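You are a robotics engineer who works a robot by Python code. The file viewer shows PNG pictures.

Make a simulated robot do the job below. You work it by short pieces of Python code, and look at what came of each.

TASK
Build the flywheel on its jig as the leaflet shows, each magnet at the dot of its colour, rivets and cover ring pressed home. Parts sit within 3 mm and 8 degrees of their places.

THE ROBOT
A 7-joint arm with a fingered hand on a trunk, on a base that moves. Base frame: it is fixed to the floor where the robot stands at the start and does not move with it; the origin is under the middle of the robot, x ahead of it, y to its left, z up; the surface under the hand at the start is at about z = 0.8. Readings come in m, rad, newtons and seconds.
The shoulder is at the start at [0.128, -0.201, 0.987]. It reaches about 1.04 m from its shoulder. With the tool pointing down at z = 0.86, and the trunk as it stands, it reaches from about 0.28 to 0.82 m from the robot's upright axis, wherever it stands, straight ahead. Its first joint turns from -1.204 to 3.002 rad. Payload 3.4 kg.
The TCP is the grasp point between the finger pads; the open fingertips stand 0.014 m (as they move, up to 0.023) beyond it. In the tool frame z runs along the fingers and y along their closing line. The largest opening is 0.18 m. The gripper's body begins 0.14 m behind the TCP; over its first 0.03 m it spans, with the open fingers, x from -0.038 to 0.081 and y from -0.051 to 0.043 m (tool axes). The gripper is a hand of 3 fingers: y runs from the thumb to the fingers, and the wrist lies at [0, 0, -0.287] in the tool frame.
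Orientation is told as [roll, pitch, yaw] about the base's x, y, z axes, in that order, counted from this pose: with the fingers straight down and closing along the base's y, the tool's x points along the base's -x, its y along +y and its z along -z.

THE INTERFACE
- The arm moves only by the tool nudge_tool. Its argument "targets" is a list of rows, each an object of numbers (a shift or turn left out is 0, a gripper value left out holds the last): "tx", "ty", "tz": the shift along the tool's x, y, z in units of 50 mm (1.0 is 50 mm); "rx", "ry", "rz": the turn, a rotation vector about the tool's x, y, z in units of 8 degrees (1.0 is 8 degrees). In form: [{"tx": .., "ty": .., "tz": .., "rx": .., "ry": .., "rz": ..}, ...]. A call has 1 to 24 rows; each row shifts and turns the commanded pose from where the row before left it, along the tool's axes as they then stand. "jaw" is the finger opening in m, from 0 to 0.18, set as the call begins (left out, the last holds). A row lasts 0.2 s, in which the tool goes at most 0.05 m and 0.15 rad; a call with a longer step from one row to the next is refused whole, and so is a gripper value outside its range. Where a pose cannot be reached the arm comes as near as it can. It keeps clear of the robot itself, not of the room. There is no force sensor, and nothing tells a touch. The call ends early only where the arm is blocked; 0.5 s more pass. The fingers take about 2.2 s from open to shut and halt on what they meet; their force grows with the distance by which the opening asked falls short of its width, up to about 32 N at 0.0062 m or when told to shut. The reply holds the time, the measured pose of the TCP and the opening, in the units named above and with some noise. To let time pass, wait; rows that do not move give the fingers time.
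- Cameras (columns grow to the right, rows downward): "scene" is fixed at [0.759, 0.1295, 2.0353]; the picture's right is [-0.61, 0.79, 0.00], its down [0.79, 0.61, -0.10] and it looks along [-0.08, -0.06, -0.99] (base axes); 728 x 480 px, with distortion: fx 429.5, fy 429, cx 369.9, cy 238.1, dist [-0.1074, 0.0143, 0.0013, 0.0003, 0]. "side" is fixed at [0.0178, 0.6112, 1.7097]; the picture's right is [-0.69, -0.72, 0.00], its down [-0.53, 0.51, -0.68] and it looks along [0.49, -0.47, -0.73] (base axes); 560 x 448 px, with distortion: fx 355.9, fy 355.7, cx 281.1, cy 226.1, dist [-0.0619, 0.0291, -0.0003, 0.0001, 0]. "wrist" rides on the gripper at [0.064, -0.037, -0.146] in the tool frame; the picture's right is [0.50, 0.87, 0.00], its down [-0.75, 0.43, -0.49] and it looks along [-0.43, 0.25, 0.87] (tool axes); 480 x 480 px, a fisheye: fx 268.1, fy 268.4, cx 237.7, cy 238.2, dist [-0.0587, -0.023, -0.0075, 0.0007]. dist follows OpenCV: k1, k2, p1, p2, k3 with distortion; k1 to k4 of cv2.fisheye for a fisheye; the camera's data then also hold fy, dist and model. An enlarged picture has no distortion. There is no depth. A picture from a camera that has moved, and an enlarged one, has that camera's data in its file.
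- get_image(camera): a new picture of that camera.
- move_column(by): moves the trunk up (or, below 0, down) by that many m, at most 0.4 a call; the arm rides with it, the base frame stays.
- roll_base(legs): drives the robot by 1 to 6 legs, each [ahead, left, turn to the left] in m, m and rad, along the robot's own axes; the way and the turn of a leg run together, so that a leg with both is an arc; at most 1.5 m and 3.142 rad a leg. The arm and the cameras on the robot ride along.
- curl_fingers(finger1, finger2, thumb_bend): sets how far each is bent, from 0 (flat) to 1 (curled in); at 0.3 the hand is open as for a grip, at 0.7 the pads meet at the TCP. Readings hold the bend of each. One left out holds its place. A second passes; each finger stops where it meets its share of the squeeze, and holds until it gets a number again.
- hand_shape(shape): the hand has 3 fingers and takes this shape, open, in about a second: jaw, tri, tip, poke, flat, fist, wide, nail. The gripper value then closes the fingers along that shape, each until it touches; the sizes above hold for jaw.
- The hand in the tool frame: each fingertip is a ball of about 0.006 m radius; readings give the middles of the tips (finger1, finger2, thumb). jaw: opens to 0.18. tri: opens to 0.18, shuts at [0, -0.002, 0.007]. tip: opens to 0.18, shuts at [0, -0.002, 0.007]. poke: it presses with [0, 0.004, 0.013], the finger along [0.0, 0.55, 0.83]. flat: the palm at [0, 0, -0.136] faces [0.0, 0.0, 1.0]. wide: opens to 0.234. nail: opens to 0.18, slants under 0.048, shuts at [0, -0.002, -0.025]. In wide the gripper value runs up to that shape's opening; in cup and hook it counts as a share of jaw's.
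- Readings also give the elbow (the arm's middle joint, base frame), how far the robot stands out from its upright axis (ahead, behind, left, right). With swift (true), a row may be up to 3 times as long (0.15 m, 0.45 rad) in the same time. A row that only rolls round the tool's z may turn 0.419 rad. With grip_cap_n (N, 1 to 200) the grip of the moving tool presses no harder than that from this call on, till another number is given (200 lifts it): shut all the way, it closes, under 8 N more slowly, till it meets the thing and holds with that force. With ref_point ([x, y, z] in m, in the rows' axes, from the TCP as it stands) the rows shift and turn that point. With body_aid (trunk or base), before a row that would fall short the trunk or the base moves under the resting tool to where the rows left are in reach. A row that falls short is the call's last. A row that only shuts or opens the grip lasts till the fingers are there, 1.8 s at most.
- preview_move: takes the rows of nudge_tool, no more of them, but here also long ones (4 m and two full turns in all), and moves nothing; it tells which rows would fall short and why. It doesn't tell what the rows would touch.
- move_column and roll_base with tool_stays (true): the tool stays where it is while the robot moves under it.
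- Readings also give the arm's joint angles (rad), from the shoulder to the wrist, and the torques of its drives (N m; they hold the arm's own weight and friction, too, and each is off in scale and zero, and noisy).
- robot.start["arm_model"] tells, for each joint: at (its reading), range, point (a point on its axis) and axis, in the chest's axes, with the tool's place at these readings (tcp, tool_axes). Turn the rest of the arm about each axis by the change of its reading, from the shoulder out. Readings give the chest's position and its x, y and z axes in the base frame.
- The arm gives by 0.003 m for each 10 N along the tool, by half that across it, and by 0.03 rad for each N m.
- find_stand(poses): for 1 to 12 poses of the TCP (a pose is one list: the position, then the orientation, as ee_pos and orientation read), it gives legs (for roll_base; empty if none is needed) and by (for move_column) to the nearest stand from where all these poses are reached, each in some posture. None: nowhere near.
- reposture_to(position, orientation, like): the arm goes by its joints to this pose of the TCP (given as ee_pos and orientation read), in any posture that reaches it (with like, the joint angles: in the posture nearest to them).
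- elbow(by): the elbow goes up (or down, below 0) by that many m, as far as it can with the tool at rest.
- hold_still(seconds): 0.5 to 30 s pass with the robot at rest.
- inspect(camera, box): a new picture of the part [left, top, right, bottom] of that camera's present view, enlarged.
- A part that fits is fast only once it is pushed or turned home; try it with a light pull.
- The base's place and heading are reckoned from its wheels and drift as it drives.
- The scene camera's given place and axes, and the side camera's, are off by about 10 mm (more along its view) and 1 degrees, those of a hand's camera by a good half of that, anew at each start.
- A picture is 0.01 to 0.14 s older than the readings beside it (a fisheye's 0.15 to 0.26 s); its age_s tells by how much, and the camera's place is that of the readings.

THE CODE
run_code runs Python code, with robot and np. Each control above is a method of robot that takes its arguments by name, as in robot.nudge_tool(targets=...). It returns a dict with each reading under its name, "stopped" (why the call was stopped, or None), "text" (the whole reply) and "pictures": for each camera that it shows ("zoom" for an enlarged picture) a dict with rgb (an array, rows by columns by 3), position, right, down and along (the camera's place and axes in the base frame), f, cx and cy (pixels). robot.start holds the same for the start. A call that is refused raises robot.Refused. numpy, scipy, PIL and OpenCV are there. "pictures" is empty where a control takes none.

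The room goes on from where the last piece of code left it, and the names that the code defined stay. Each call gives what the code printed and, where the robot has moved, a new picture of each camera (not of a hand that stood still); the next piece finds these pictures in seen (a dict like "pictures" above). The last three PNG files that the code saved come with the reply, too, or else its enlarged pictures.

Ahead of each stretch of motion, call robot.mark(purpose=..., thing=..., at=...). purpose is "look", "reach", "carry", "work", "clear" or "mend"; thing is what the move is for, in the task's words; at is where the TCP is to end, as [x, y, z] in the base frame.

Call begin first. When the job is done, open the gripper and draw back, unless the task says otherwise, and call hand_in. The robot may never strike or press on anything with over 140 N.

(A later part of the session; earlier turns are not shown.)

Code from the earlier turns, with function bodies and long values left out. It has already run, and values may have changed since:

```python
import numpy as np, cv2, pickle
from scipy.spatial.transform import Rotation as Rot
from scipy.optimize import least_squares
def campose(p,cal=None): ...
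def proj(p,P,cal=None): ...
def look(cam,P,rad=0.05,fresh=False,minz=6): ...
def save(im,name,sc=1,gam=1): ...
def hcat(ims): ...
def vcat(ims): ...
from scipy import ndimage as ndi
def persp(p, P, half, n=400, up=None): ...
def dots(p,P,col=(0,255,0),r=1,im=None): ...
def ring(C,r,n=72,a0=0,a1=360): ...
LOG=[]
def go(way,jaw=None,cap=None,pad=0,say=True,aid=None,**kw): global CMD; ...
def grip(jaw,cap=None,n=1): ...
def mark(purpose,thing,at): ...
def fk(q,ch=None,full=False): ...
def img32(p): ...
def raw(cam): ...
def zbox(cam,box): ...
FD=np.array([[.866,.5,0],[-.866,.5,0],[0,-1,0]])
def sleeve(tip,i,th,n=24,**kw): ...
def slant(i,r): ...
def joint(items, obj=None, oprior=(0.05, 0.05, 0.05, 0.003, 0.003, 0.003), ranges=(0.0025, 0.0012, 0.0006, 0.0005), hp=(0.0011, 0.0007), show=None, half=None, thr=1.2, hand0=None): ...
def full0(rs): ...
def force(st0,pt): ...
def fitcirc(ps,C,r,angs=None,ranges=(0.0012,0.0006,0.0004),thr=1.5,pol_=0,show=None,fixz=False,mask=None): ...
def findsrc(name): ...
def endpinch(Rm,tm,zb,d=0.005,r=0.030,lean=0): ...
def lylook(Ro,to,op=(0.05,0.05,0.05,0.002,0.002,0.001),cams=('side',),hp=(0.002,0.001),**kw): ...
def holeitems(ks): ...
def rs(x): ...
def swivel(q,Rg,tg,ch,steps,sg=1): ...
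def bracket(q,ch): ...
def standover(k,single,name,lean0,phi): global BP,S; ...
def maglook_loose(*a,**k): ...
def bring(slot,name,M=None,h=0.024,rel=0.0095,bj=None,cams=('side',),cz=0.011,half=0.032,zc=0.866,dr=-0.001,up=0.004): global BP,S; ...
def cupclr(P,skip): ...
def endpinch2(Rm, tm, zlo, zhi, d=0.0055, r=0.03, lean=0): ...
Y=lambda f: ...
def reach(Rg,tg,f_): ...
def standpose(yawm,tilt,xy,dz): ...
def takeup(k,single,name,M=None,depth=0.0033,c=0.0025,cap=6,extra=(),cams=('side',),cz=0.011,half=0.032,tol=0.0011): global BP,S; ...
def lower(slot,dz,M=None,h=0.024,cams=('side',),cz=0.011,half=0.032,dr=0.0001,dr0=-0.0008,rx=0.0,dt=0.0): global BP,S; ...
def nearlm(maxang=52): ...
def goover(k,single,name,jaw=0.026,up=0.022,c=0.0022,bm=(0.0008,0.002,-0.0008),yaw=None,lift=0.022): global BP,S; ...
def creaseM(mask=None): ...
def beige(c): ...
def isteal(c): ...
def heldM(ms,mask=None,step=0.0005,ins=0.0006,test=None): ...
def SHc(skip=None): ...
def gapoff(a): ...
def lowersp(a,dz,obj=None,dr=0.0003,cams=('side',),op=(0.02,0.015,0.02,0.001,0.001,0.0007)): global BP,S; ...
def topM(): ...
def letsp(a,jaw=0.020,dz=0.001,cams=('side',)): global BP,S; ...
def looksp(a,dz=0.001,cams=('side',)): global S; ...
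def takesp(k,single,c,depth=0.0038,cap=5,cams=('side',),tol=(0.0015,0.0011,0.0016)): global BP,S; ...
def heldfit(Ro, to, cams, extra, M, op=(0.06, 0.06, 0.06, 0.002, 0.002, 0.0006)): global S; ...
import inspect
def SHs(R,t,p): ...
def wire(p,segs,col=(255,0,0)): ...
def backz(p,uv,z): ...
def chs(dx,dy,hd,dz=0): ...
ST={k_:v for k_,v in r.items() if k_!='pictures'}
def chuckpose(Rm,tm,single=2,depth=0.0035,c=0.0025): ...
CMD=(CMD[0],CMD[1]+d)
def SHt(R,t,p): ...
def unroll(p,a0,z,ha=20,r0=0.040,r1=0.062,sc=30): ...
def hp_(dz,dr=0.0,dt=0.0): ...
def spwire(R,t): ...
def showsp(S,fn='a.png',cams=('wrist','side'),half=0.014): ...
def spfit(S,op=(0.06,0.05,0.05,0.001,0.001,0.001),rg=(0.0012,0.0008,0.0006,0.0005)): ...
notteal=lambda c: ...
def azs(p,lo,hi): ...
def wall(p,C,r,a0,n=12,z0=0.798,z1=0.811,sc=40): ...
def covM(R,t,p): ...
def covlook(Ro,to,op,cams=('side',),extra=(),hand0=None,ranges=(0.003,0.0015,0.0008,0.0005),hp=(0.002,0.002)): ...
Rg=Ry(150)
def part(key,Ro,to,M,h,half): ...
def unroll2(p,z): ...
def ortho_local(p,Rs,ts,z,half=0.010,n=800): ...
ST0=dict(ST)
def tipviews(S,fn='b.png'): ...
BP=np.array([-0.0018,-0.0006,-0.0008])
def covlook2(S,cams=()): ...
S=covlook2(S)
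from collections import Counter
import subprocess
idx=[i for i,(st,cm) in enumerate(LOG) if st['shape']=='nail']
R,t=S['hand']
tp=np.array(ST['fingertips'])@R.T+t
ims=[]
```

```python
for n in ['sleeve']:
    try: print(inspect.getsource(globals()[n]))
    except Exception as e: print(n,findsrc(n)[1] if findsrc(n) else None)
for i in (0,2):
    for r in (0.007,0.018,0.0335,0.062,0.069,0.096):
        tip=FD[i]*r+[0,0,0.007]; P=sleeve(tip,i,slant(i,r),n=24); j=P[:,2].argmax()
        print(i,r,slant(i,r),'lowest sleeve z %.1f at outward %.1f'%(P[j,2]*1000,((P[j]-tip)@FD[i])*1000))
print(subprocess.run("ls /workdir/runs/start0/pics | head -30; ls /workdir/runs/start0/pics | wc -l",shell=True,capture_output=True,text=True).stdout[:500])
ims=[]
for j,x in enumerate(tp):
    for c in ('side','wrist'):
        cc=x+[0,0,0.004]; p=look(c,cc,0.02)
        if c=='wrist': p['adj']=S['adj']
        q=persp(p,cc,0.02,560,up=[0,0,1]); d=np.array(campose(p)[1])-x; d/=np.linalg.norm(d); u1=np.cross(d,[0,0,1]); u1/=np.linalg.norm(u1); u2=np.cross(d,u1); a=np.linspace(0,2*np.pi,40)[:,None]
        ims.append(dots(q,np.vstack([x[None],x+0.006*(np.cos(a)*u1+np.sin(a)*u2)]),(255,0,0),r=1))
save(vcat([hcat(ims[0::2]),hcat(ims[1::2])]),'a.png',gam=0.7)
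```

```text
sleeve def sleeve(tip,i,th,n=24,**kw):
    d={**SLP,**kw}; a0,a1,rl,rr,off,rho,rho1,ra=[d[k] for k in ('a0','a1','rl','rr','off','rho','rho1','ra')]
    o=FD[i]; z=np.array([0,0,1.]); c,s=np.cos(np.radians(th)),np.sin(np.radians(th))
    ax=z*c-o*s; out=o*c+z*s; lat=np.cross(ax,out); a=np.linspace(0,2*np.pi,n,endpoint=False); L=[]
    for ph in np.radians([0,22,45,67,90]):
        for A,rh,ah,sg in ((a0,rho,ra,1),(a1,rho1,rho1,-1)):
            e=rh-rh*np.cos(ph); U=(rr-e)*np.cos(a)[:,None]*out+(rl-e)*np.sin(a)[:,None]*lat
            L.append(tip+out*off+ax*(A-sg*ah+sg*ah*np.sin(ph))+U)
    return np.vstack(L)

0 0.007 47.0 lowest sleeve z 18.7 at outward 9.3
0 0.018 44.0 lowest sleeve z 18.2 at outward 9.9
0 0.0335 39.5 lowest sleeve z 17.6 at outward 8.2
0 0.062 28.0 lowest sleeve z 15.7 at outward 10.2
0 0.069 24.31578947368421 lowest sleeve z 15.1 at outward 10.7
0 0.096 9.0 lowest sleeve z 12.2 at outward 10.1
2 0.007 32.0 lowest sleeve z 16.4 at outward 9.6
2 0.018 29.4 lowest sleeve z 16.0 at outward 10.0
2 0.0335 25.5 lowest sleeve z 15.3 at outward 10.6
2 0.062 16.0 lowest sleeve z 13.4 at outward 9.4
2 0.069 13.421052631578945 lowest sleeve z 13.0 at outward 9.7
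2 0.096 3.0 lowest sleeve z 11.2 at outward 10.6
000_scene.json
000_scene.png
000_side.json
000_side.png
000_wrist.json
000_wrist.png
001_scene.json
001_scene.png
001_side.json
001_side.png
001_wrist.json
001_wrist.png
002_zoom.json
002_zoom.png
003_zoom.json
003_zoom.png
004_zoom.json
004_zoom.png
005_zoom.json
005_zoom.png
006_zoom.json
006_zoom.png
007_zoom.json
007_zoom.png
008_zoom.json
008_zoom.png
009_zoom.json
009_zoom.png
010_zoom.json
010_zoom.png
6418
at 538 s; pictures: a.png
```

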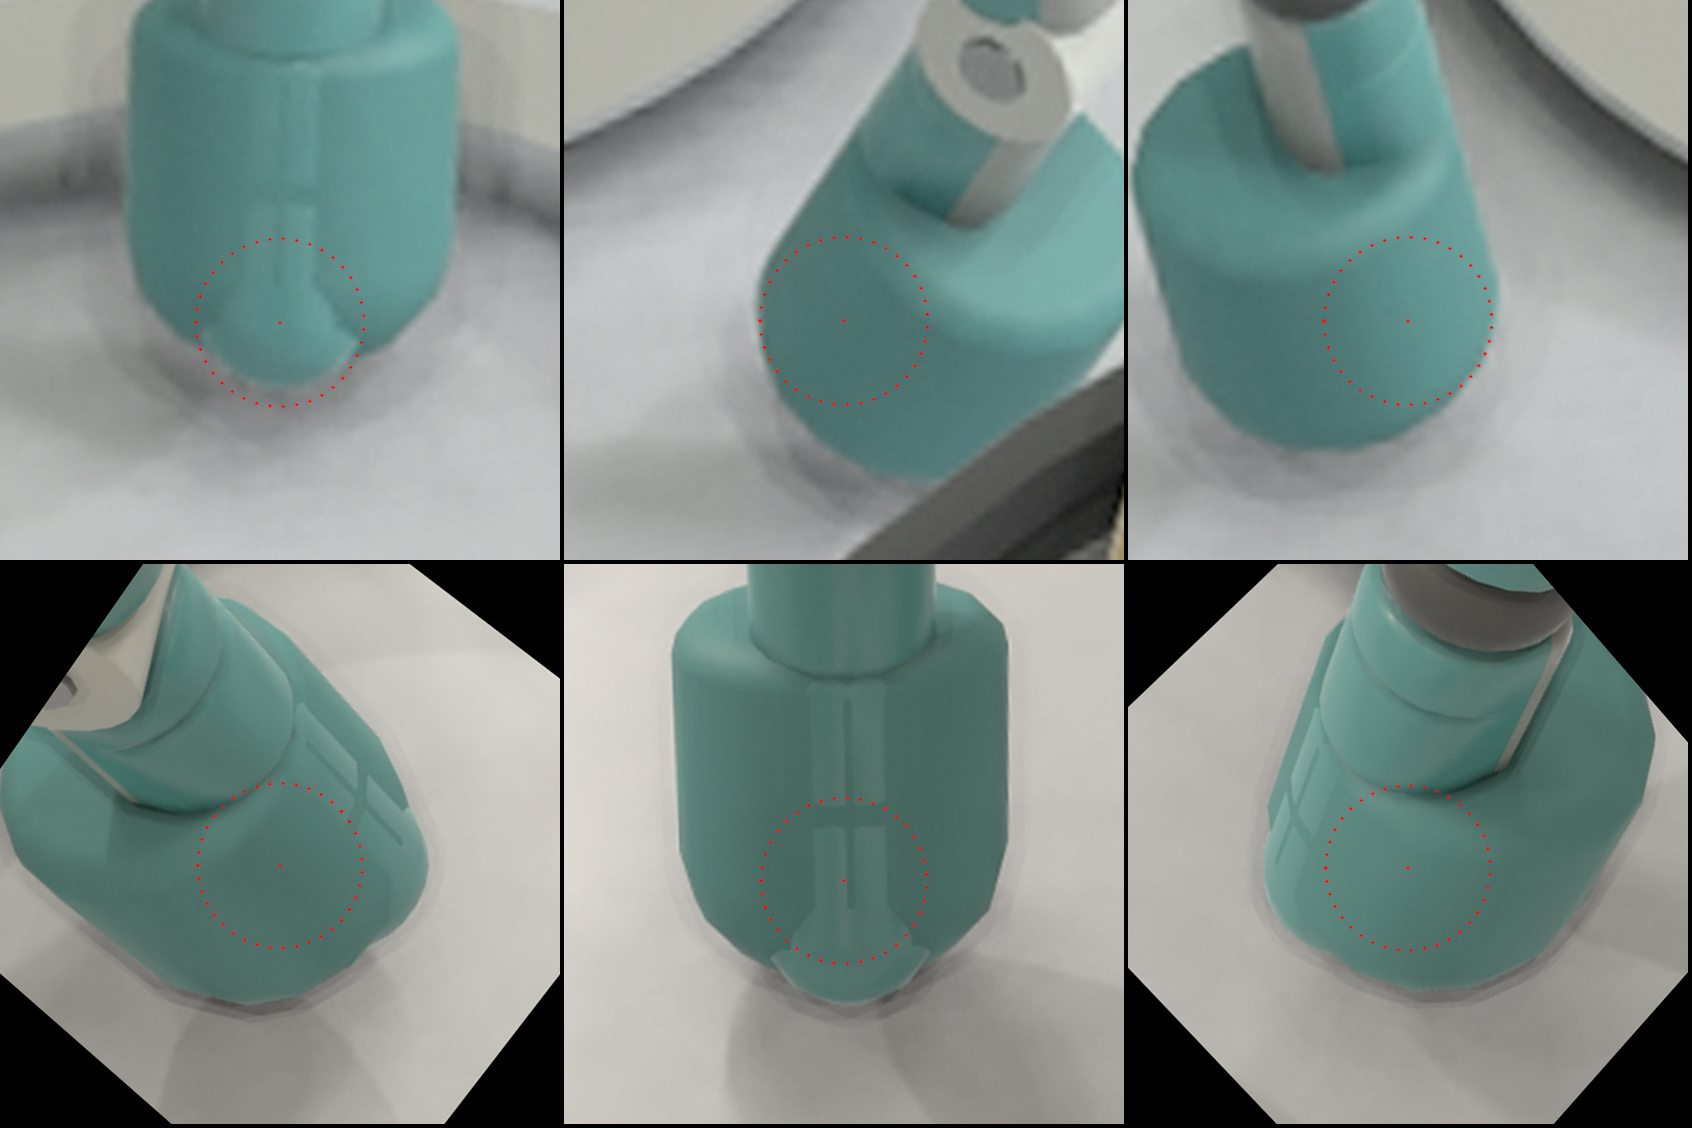

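```python
raw('wrist'); S0=joint(nearlm(52),None,hp=(0.002,0.002),hand0=CMD[1]+BP); print(S0['fit'],S0['hand'][1],S0['hand'][1]-CMD[1])
pw=zbox('wrist',[185,85,380,275]); pw['adj']=S0['adj']; sh=[]
C0=backz(pw,[[pw['rgb'].shape[1]/2,pw['rgb'].shape[0]/2]],0.8071)[0]; print(C0)
xw=fitcirc([pw],C0,0.0445,ranges=(0.007,0.004,0.002,0.001,0.0005),fixz=True,show=sh,mask=lambda c:~isteal(c))
raw('side'); psd=look('side',xw[:3],0.07)
xi=fitcirc([psd],xw[:3],0.0445,ranges=(0.002,0.001,0.0005),fixz=True,show=sh,mask=lambda c:~isteal(c))
raw('scene'); psn=look('scene',xw[:3],0.07); sh.append(dots(persp(psn,xw[:3],0.07,640),np.vstack([ring(xw[:3],0.0445,90),ring(xw[:3],0.0587,90)]),(255,0,0)))
save(hcat(sh),'a.png',gam=0.8); print('moved from start',xw[:2]-[0.5687,-0.2059])
```

```text
[(30, 0.03), (30, 0.06)] [ 0.5727 -0.2011  0.8193] [-0.002  -0.001  -0.0012]
[ 0.6178 -0.2466  0.8071]
[ 607.69 -242.93  807.1    47.51] [(135, 0.26)]
[ 608.42 -244.25  807.1    46.12] [(114, 0.28)]
moved from start [ 0.039 -0.037]
at 538 s; pictures: a.png
```

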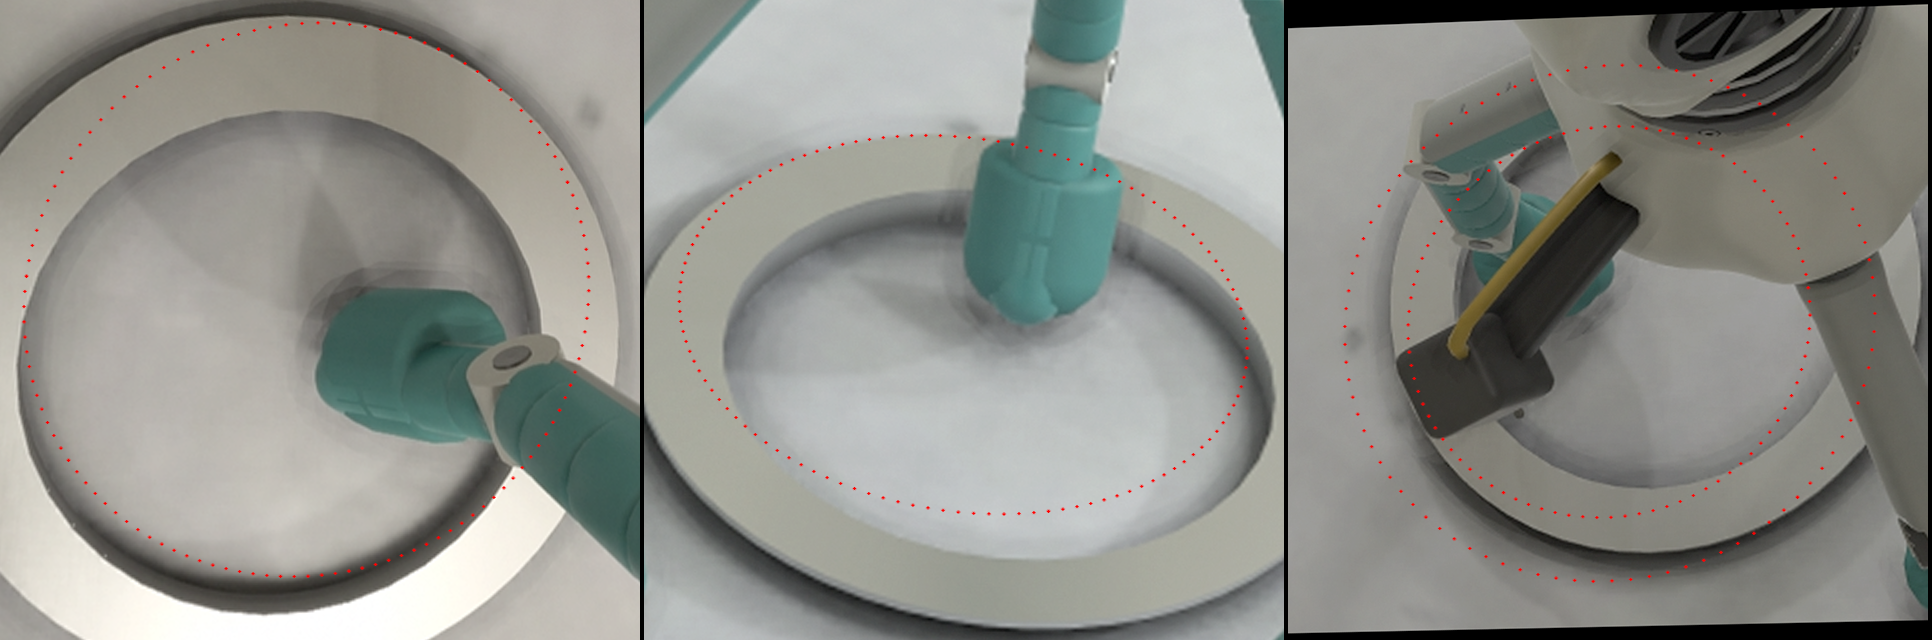

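```python
sh=[]; nt=lambda c:~isteal(c)
xw=fitcirc([pw],(0.5955,-0.2375,0.8071),0.0445,ranges=(0.004,0.002,0.001,0.0005),fixz=True,show=sh,mask=nt)
xi=fitcirc([psd],xw[:3],0.0445,ranges=(0.002,0.001,0.0005),fixz=True,show=sh,mask=nt)
sh.append(dots(persp(psn,xw[:3],0.07,640),np.vstack([ring(xw[:3],0.0445,90),ring(xw[:3],0.0587,90)]),(255,0,0)))
save(hcat(sh),'a.png',gam=0.8); print('moved from start',xw[:2]-[0.5687,-0.2059])
print('tips z stats',np.round(np.mean([np.array(st['fingertips'])[:,2] for st,cm in LOG if st['shape']=='jaw' and st['gripper_width']>0.016 and abs(np.array(st['fingertips'])[:,2]-0.007).max()<0.002],0)*1000,2))
```

```text
[ 597.11 -239.09  807.1    44.47] [(168, 0.05)]
[ 596.61 -239.17  807.1    44.52] [(164, 0.06)]
moved from start [ 0.0284 -0.0332]
tips z stats [7.2  7.25 7.35]
at 538 s; pictures: a.png
```

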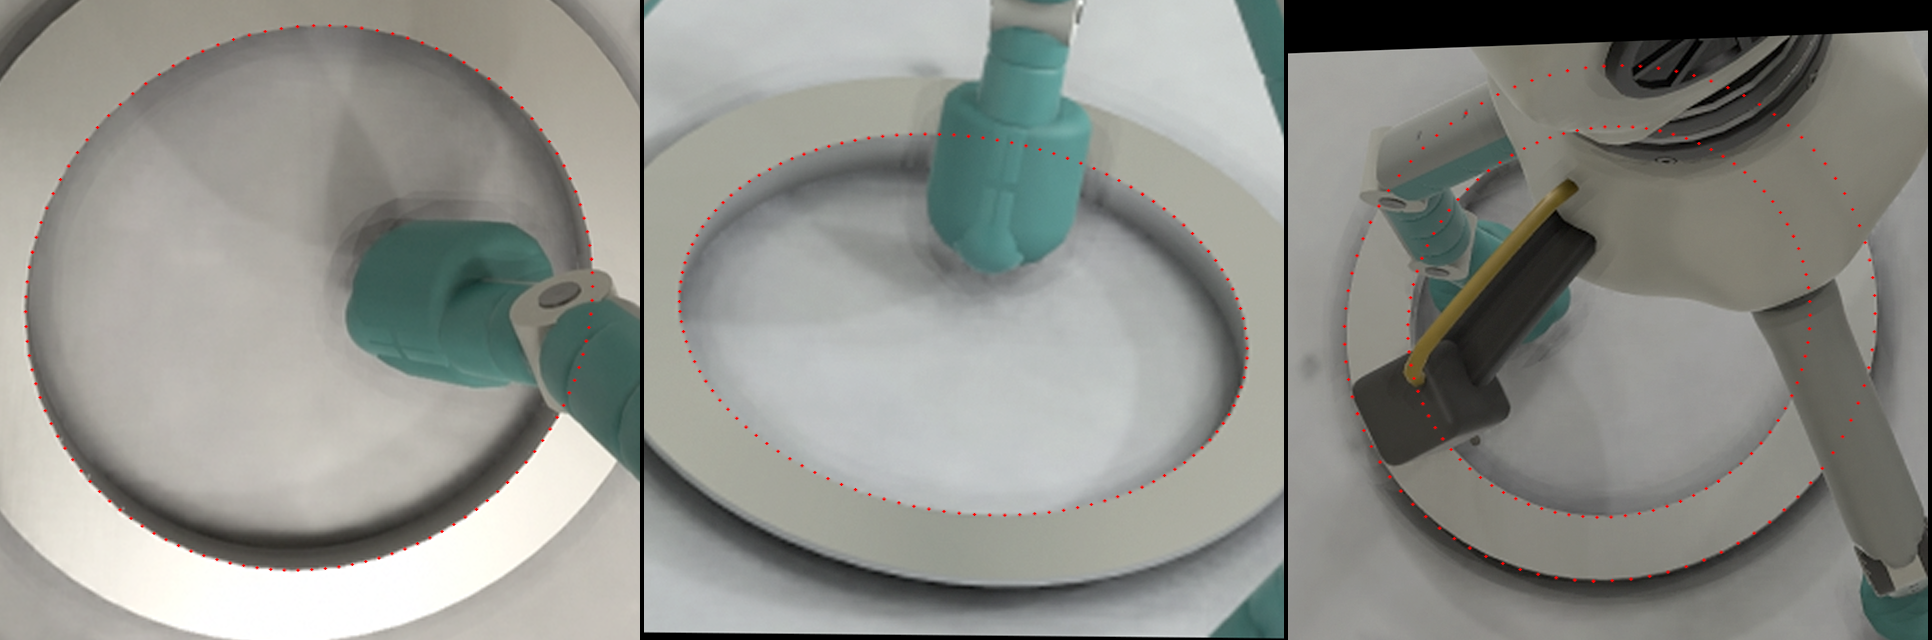

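```python
CVC=np.array([0.5970,-0.2391,0.8071]); BP=np.array([-0.0019,-0.0009,-0.001]); tg=np.r_[CVC[:2],0.8116]
mark('mend','cover ring',tg)
t0=CMD[1].copy(); tc=np.r_[(tg-BP)[:2],0.8088]; u=(tc-t0)*[1,1,0]; u/=np.linalg.norm(u)
go([(t0+[0,0,0.012],Rg,0.5),(np.r_[(tc-0.006*u)[:2],0.836],Rg,0.6),(tc+[0,0,0.017],Rg,0.3),(tc,Rg,0.12)],jaw=0.125,cap=12,pad=2,rnd=0.008)
S=covlook(np.eye(3),CVC,(0.001,0.001,1e-5,0.0003,0.0003,0.0001),cams=(),extra=lambda:nearlm(52),hand0=CMD[1]+BP+[0,0,0.004]); print(force(ST0,np.array([0,0,0.007])),fk(np.array(ST['joint angles']))[1])
tipviews(S)
```

```text
t=539.4 pos [ 0.5986 -0.2394  0.8146] yaw 150.00 | err mm [-0.3 -1.2  5.8] mrad [-4.3  2.5  0. ] w 0.126 stop None
   q [1.052, 1.798, -1.621, 1.133, -1.18, 1.089, -1.454] tips [[59.2, 35.3, 7.2], [-60.0, 33.9, 7.5], [0.2, -69.8, 8.5]] bend [0.42, 0.42, 0.42]
[(138, 0.03), (30, 0.02), (16, 0.02)] [-0.9 -1.9 -1.2 -1.4  0.4 -1.1] sd [0.97 0.97 0.01 0.18 0.16 0.1 ]
cover [ 0.597  -0.239   0.8071] yaw -0.00 tilt(x,y) 0.00 -0.00 | hand [ 0.5975 -0.239   0.8123] yaw 149.91 tilt(x,y) 0.00 0.30 bias [-0.0014 -0.0008  0.0035] in tool [-0.0005  0.0002  0.0052]
['r 69.2 h -1.7', 'r 68.4 h -2.3', 'r 70.0 h -3.7']
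(array([-0.8267,  1.8545, 10.2254]), array([ 0.3, -2.4, -5. , -0.4, -0.3, -0. ,  0.1])) [ 0.595  -0.2391  0.8191]
at 539 s; pictures: scene, wrist, side, a.png, b.png
```

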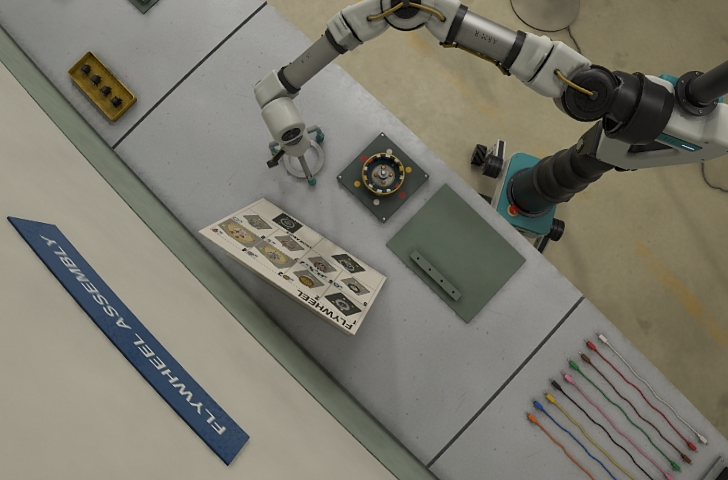

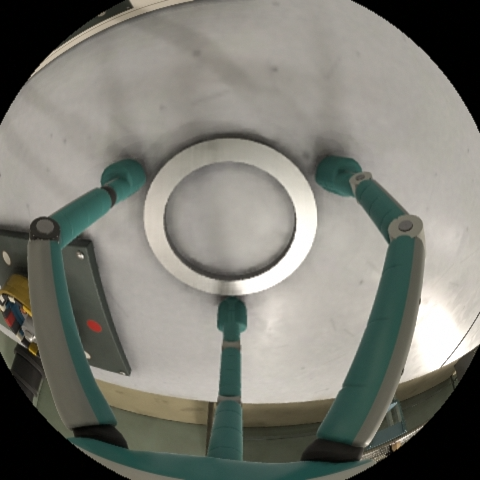

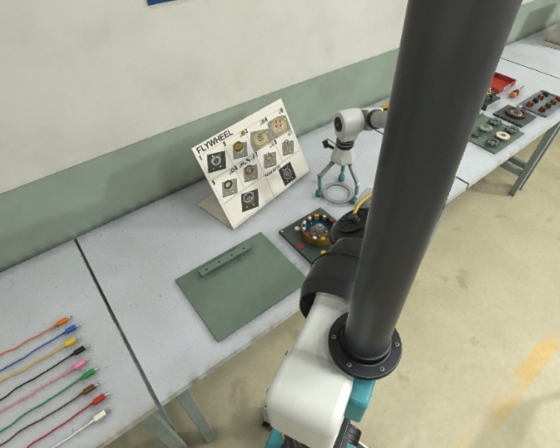

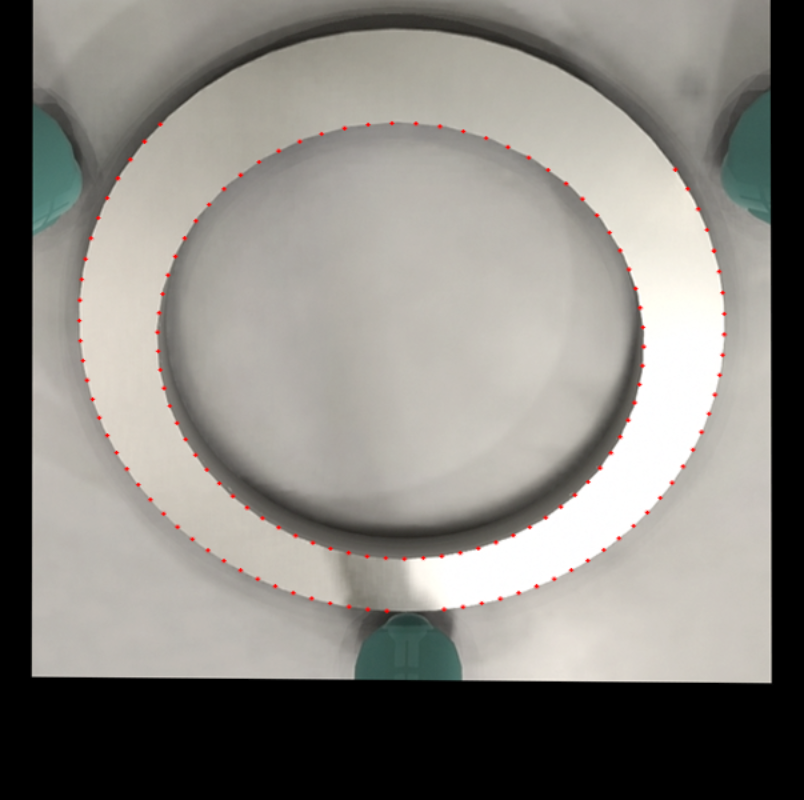

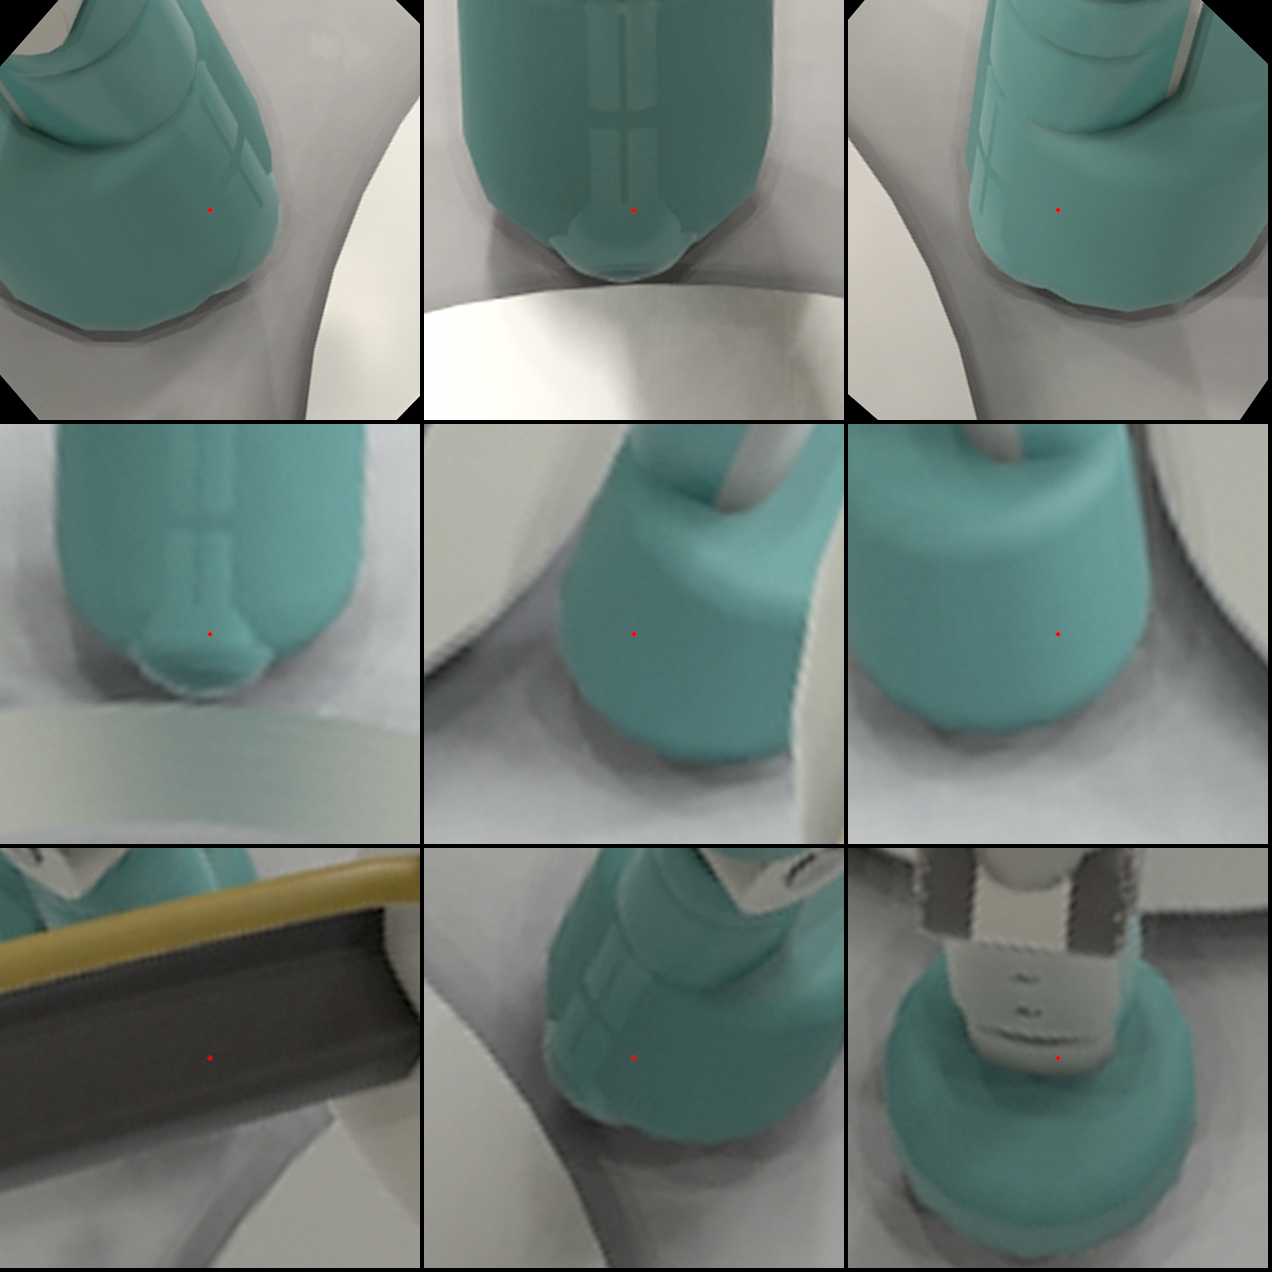

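```python
def ballfit(S,show=True):
    R,t=S['hand']; Ro,to=S['obj']; tp=np.array(ST['fingertips'])*[1,1,0]@R.T+t+R[:,2]*0.0072; off={}
    for c in ('side','scene'):
        p=look(c,to,0.066); ang=[np.arange(0,360,2.)] if c=='side' else [np.arange(-10,150,2.)]
        x=fitcirc([p],to,0.0445,angs=ang,ranges=(0.002,0.001,0.0005),fixz=True,mask=lambda c_:~isteal(c_)); off[c]=x[:3]-to
    off['wrist']=np.zeros(3); ims=[]; out=[]
    for j,views in enumerate(([('side',50),('wrist',30)],[('wrist',50),('scene',35)],[('wrist',30)])):
        x0=tp[j].copy(); inw=(to-x0)*[1,1,0]; inw/=np.linalg.norm(inw); ps=[]
        for c,ha in views:
            p=look(c,x0,0.012)
            if c=='wrist': p['adj']=S['adj']
            ps.append((p,c,ha))
        x=x0.copy()
        for it in range(3):
            D=[]
            for p,c,ha in ps:
                cp=campose(p)[1]; d=cp-(x+off[c]); d/=np.linalg.norm(d); ref=inw+[0,0,-0.6]; u1=ref-d*(ref@d); u1/=np.linalg.norm(u1); u2=np.cross(d,u1)
                a=np.radians(np.linspace(-ha,ha,21))[:,None]; U=np.cos(a)*u1+np.sin(a)*u2; s=np.linspace(0.004,0.008,81)
                P=x+off[c]+U[:,None,:]*s[None,:,None]; uv=proj(p,P.reshape(-1,3)).reshape(21,81,2).astype(np.float32); v=cv2.remap(img32(p),uv[...,0],uv[...,1],cv2.INTER_CUBIC)
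                tl=(v[...,1]-v[...,0])/(v[...,1]+5); g=-ndi.gaussian_filter1d(tl,2,axis=1,order=1,mode='nearest'); k_=g.argmax(1); D.append((cp,P[np.arange(21),k_],off[c]))
            def f(x):
                r=[]
                for cp,E,o in D:
                    dd=(E-cp)/np.linalg.norm(E-cp,axis=1,keepdims=True); w=(x+o-cp); r.append((np.linalg.norm(w-dd*(dd@w)[:,None],axis=1)-0.006)/0.0001)
                return np.concatenate(r+[(x-x0)/0.002])
            o_=least_squares(f,x,loss='soft_l1',x_scale=1e-3); x=o_.x
        l=Ro.T@(x-to); print(j,'r %.1f h %.2f'%(np.hypot(l[0],l[1])*1000,l[2]*1000),'vs model',np.round((x-x0)*1000,1),'res %.2f'%(np.median(np.abs(f(x)))*0.1),'tool z %.1f'%((R.T@(x-t))[2]*1000)); out.append(l)
        for (p,c,ha),(cp,E,o) in zip(ps,D): ims.append(dots(persp(p,x+o,0.011,380,up=[0,0,1]),E,(255,0,0),r=1))
    if show: save(hcat(ims),'b.png',gam=0.7)
    return out
ballfit(S)
```

```text
[ 596.6  -239.15  807.1    44.52] [(179, 0.06)]
[ 596.6  -238.91  807.1    44.53] [(72, 0.06)]
0 r 69.6 h -0.01 vs model [1.2 0.3 1.7] res 0.06 tool z 5.5
1 r 67.7 h -0.82 vs model [ 0.7 -0.7  1.2] res 0.12 tool z 6.0
2 r 69.3 h -2.26 vs model [-0.2 -0.7  0.1] res 0.01 tool z 7.1
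at 539 s; pictures: b.png
```

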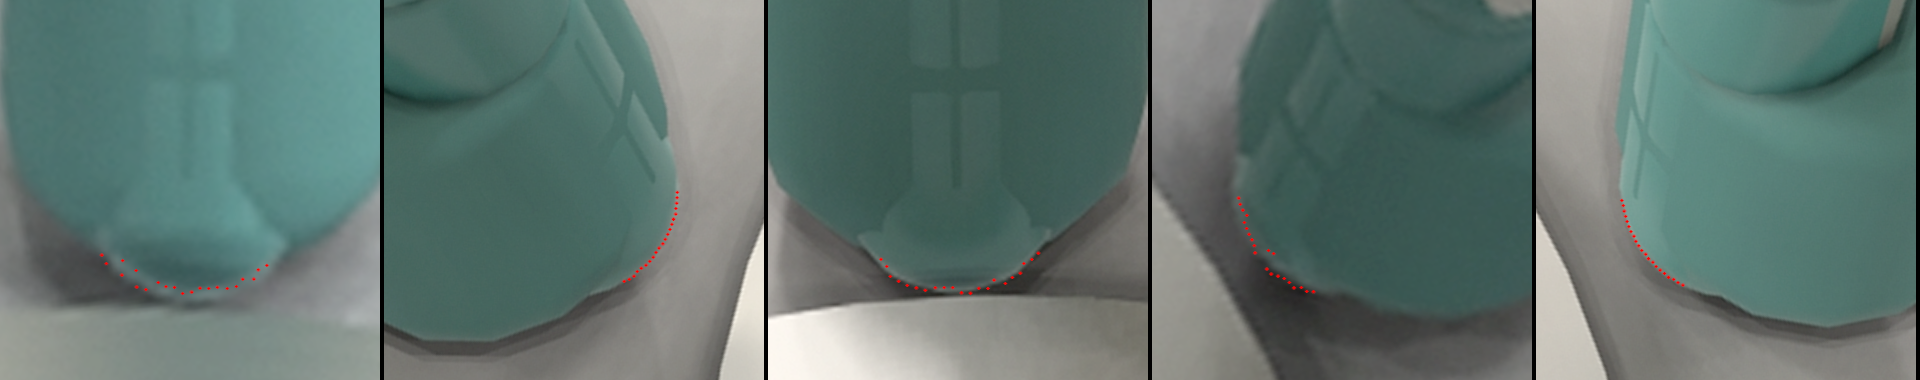

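```python
u1=np.array([0.5,-0.866,0]); D=Rot.from_rotvec(np.cross([0,0,1],u1)*np.radians(0.55)).as_matrix()
Rg2=D@Rg; h0=S['hand'][1].copy()
go([(CMD[1]+[0,0,-0.001],Rg2,0.1)],say=False)
grip(0.1145,cap=12,n=6)
S=covlook(np.eye(3),CVC,(0.01,0.01,1e-5,0.001,0.001,0.0003),cams=('side',),extra=lambda:nearlm(52),hand0=h0,hp=(0.002,0.001)); print(force(ST0,np.array([0,0,0.007])),fk(np.array(ST['joint angles']))[1])
tipviews(S,'c.png'); ballfit(S)
```

```text
t=541.6 pos [ 0.5992 -0.2414  0.813 ] yaw 149.94 | err mm [ 0.3 -3.2  5.2] mrad [-11.3  -1.9  -1. ] w 0.1114 stop None
   q [1.052, 1.791, -1.627, 1.117, -1.168, 1.093, -1.464] tips [[54.3, 31.1, 5.9], [-55.6, 32.2, 6.1], [-0.4, -64.4, 7.2]] bend [0.45, 0.44, 0.45]
[(129, 0.03), (110, 0.07), (30, 0.03)] [-1.2 -0.1 -4.  -1.9  0.9 -0.8] sd [2.32 2.57 0.01 0.13 0.15 0.13]
cover [ 0.5968 -0.2402  0.8072] yaw 0.00 tilt(x,y) -0.02 0.10 | hand [ 0.597  -0.2404  0.8118] yaw 149.72 tilt(x,y) 0.10 0.19 bias [-0.0019 -0.0022  0.004 ] in tool [-0.0002 -0.0001  0.0046]
['r 62.8 h -1.3', 'r 64.1 h -1.4', 'r 64.3 h -2.8']
(array([-0.4254,  0.2818, 11.3501]), array([ 0. , -3.4, -5.2,  0.9, -0.4,  0. ,  0. ])) [ 0.5944 -0.24    0.8175]
[ 596.77 -240.3   807.21   44.52] [(180, 0.06)]
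[ 596.89 -240.09  807.21   44.53] [(73, 0.06)]
0 r 63.4 h -2.99 vs model [-1.  -1.3 -0.4] res 0.11 tool z 7.6
1 r 63.0 h 2.14 vs model [1.1 0.2 4.6] res 0.08 tool z 2.6
2 r 63.7 h -2.33 vs model [-0.4 -0.4  0.4] res 0.02 tool z 6.8
at 542 s; pictures: scene, wrist, side, a.png, c.png, b.png
```

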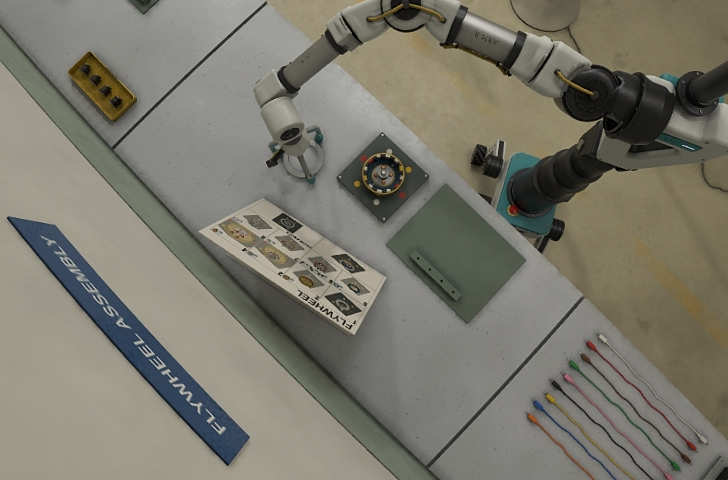

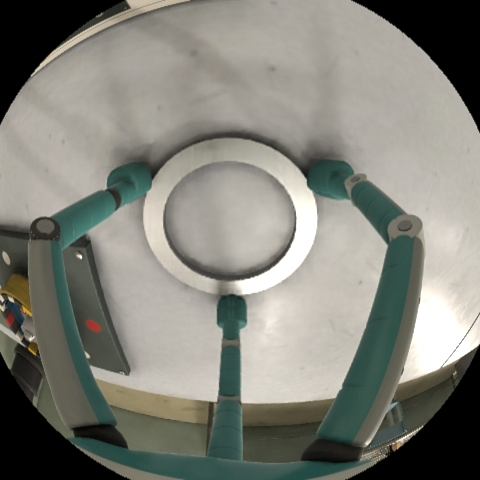

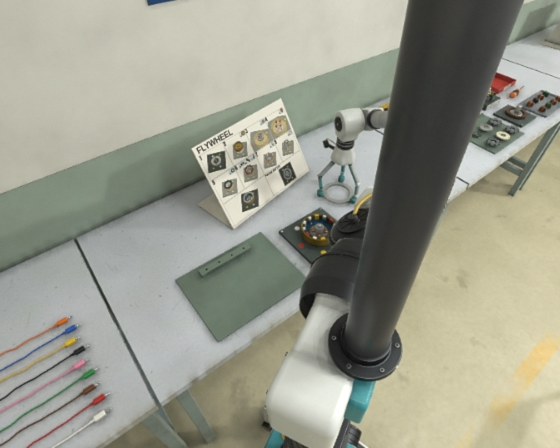

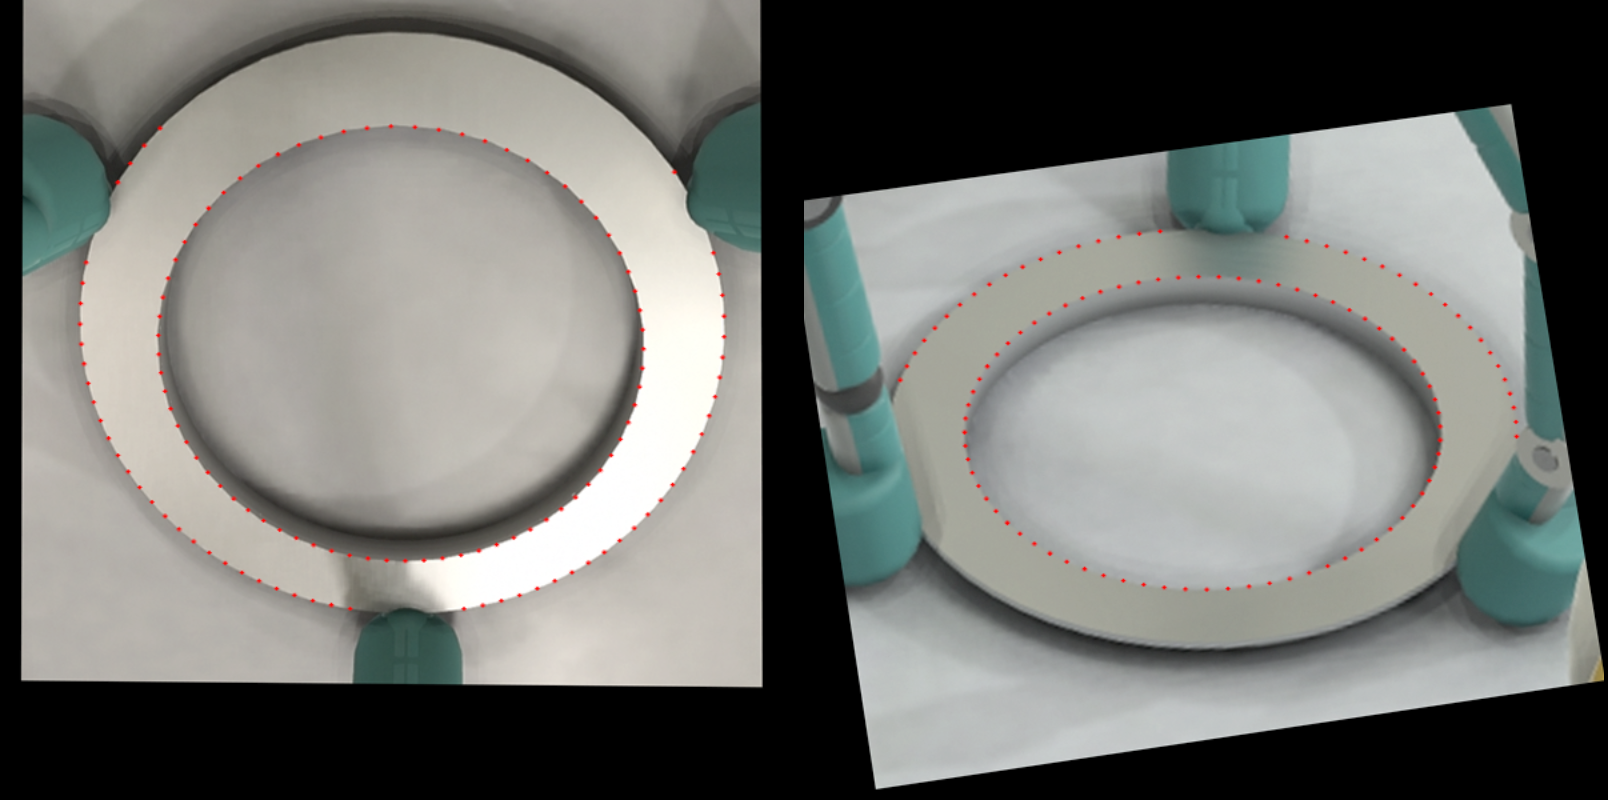

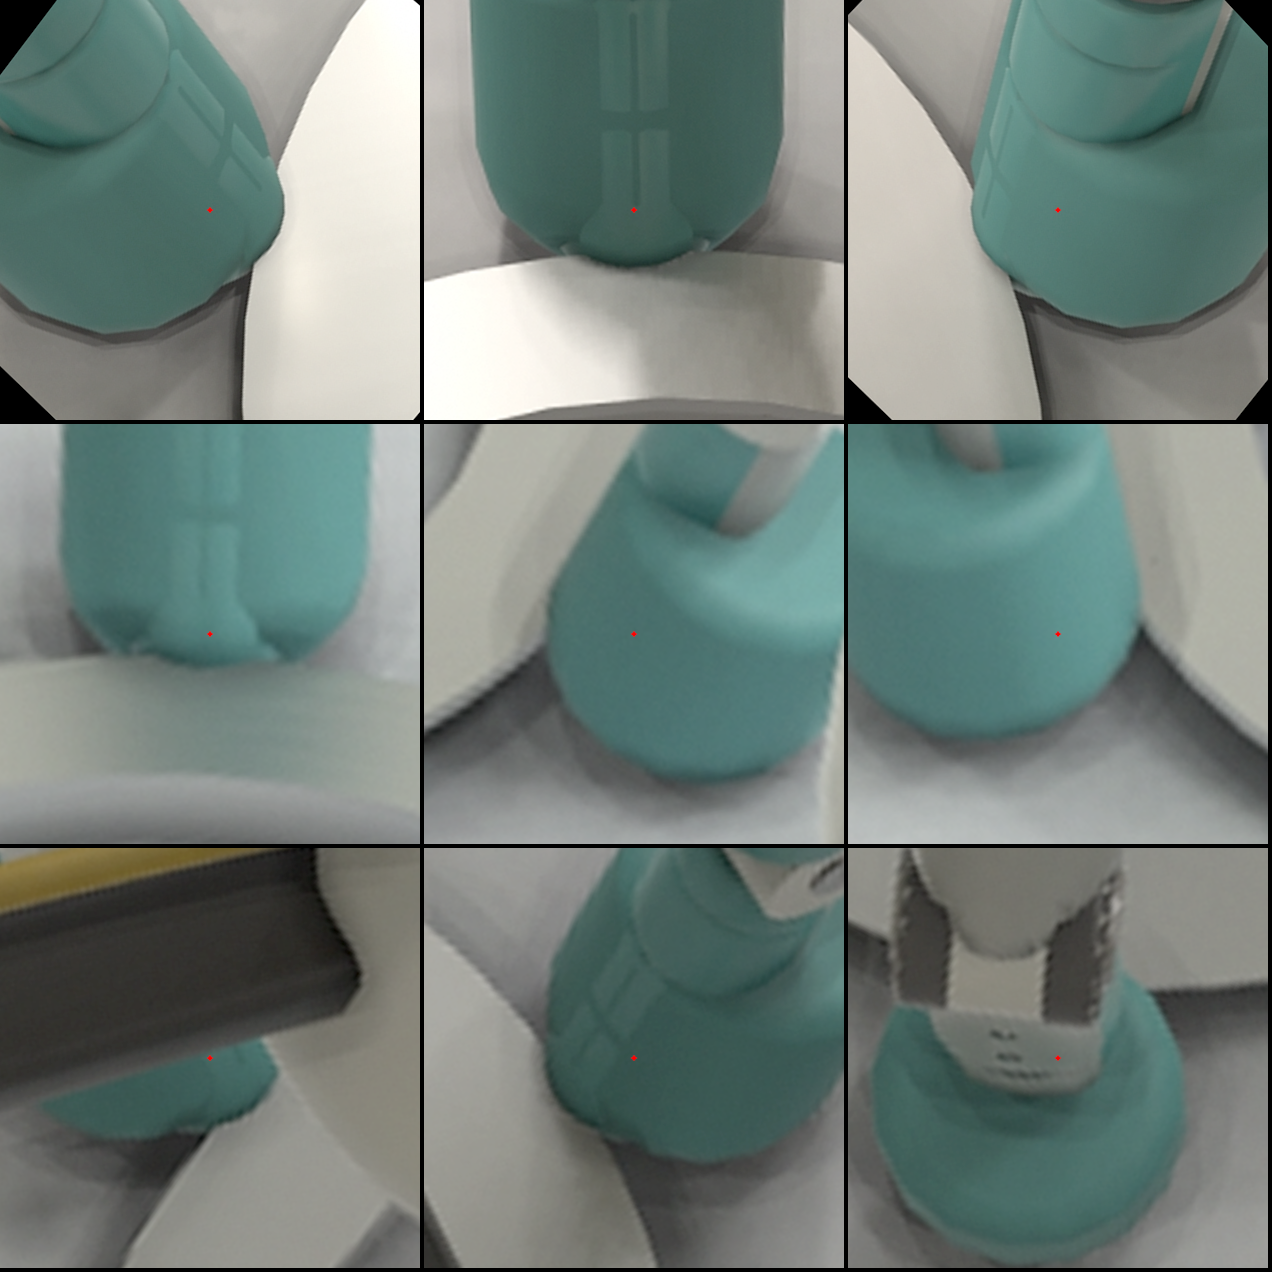

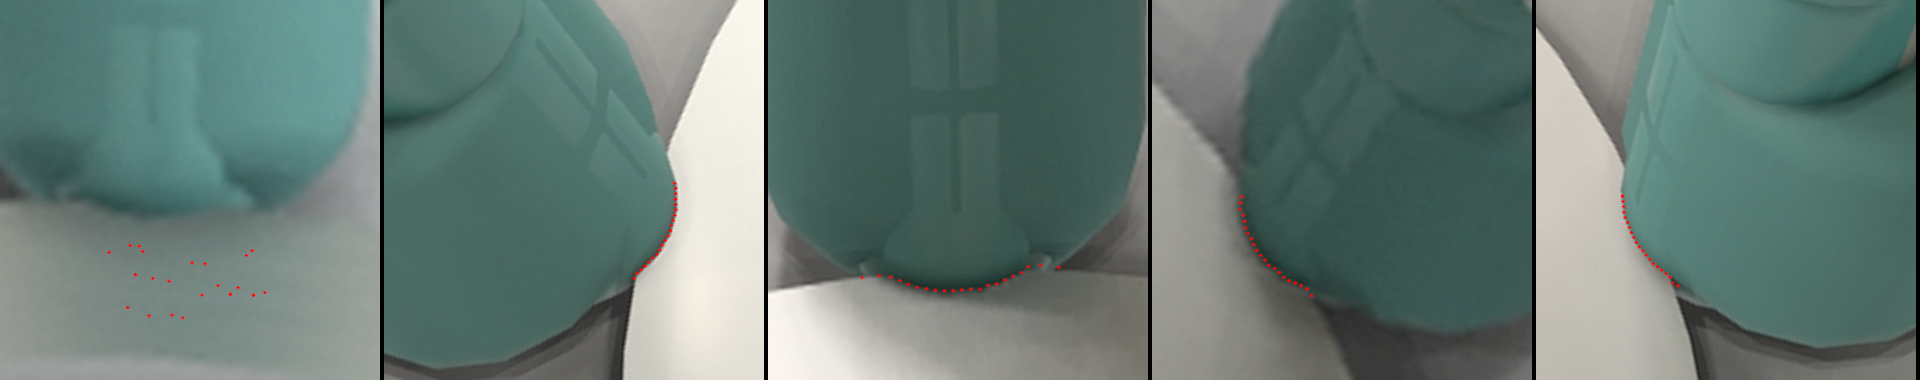

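```python
D=Rot.from_rotvec(np.cross([0,0,1],u1)*np.radians(1.55)).as_matrix(); Rg3=D@Rg; h0=S['hand'][1].copy()
go([(CMD[1]+[0,0.0005,-0.0015],Rg3,0.1)],pad=3)
S=covlook(np.eye(3),S['obj'][1],(0.01,0.01,1e-5,0.001,0.001,0.0003),cams=('side',),extra=lambda:nearlm(52),hand0=h0,hp=(0.002,0.001)); print(force(ST0,np.array([0,0,0.007])),fk(np.array(ST['joint angles']))[1])
def frontviews(S,fn='b.png'):
    R,t=S['hand']; Ro,to=S['obj']; tp=np.array(ST['fingertips'])@R.T+t; ims=[]
    for j,c in ((0,'side'),(1,'wrist'),(0,'wrist'),(2,'wrist')):
        l=Ro.T@(tp[j]-to); l[2]=0; x=to+Ro@l/np.linalg.norm(l)*0.0586; p=look(c,x,0.014)
        if c=='wrist': p['adj']=S['adj']
        ims.append(dots(persp(p,x,0.012,480,up=[0,0,1]),x[None],(255,0,0),r=2))
    save(hcat(ims),fn,gam=0.7)
frontviews(S)
```

```text
t=542.7 pos [ 0.5996 -0.2413  0.8129] yaw 149.66 | err mm [ 0.7 -3.6  6.6] mrad [-21.3  -7.8  -5.9] w 0.1123 stop None
   q [1.051, 1.785, -1.628, 1.108, -1.161, 1.096, -1.468] tips [[54.3, 31.1, 5.9], [-55.6, 32.2, 6.1], [-0.4, -64.4, 7.2]] bend [0.45, 0.44, 0.45]
[(131, 0.04), (110, 0.09), (30, 0.03), (17, 0.05)] [-0.3  1.6 -2.3 -2.5  0.9 -1. ] sd [2.35 2.51 0.01 0.11 0.11 0.1 ]
cover [ 0.5972 -0.2401  0.8071] yaw 0.00 tilt(x,y) -0.03 0.10 | hand [ 0.5974 -0.2406  0.8118] yaw 149.56 tilt(x,y) 0.35 -0.12 bias [-0.0015 -0.0029  0.0055] in tool [-0.0004 -0.0003  0.0046]
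['r 63.1 h -1.7', 'r 64.1 h -1.0', 'r 64.1 h -2.6']
(array([-0.5791,  0.5961, 12.5578]), array([ 0.2, -3.6, -6. ,  0.6, -0.2,  0.1, -0. ])) [ 0.5955 -0.2393  0.8169]
at 543 s; pictures: scene, wrist, side, a.png, b.png
```

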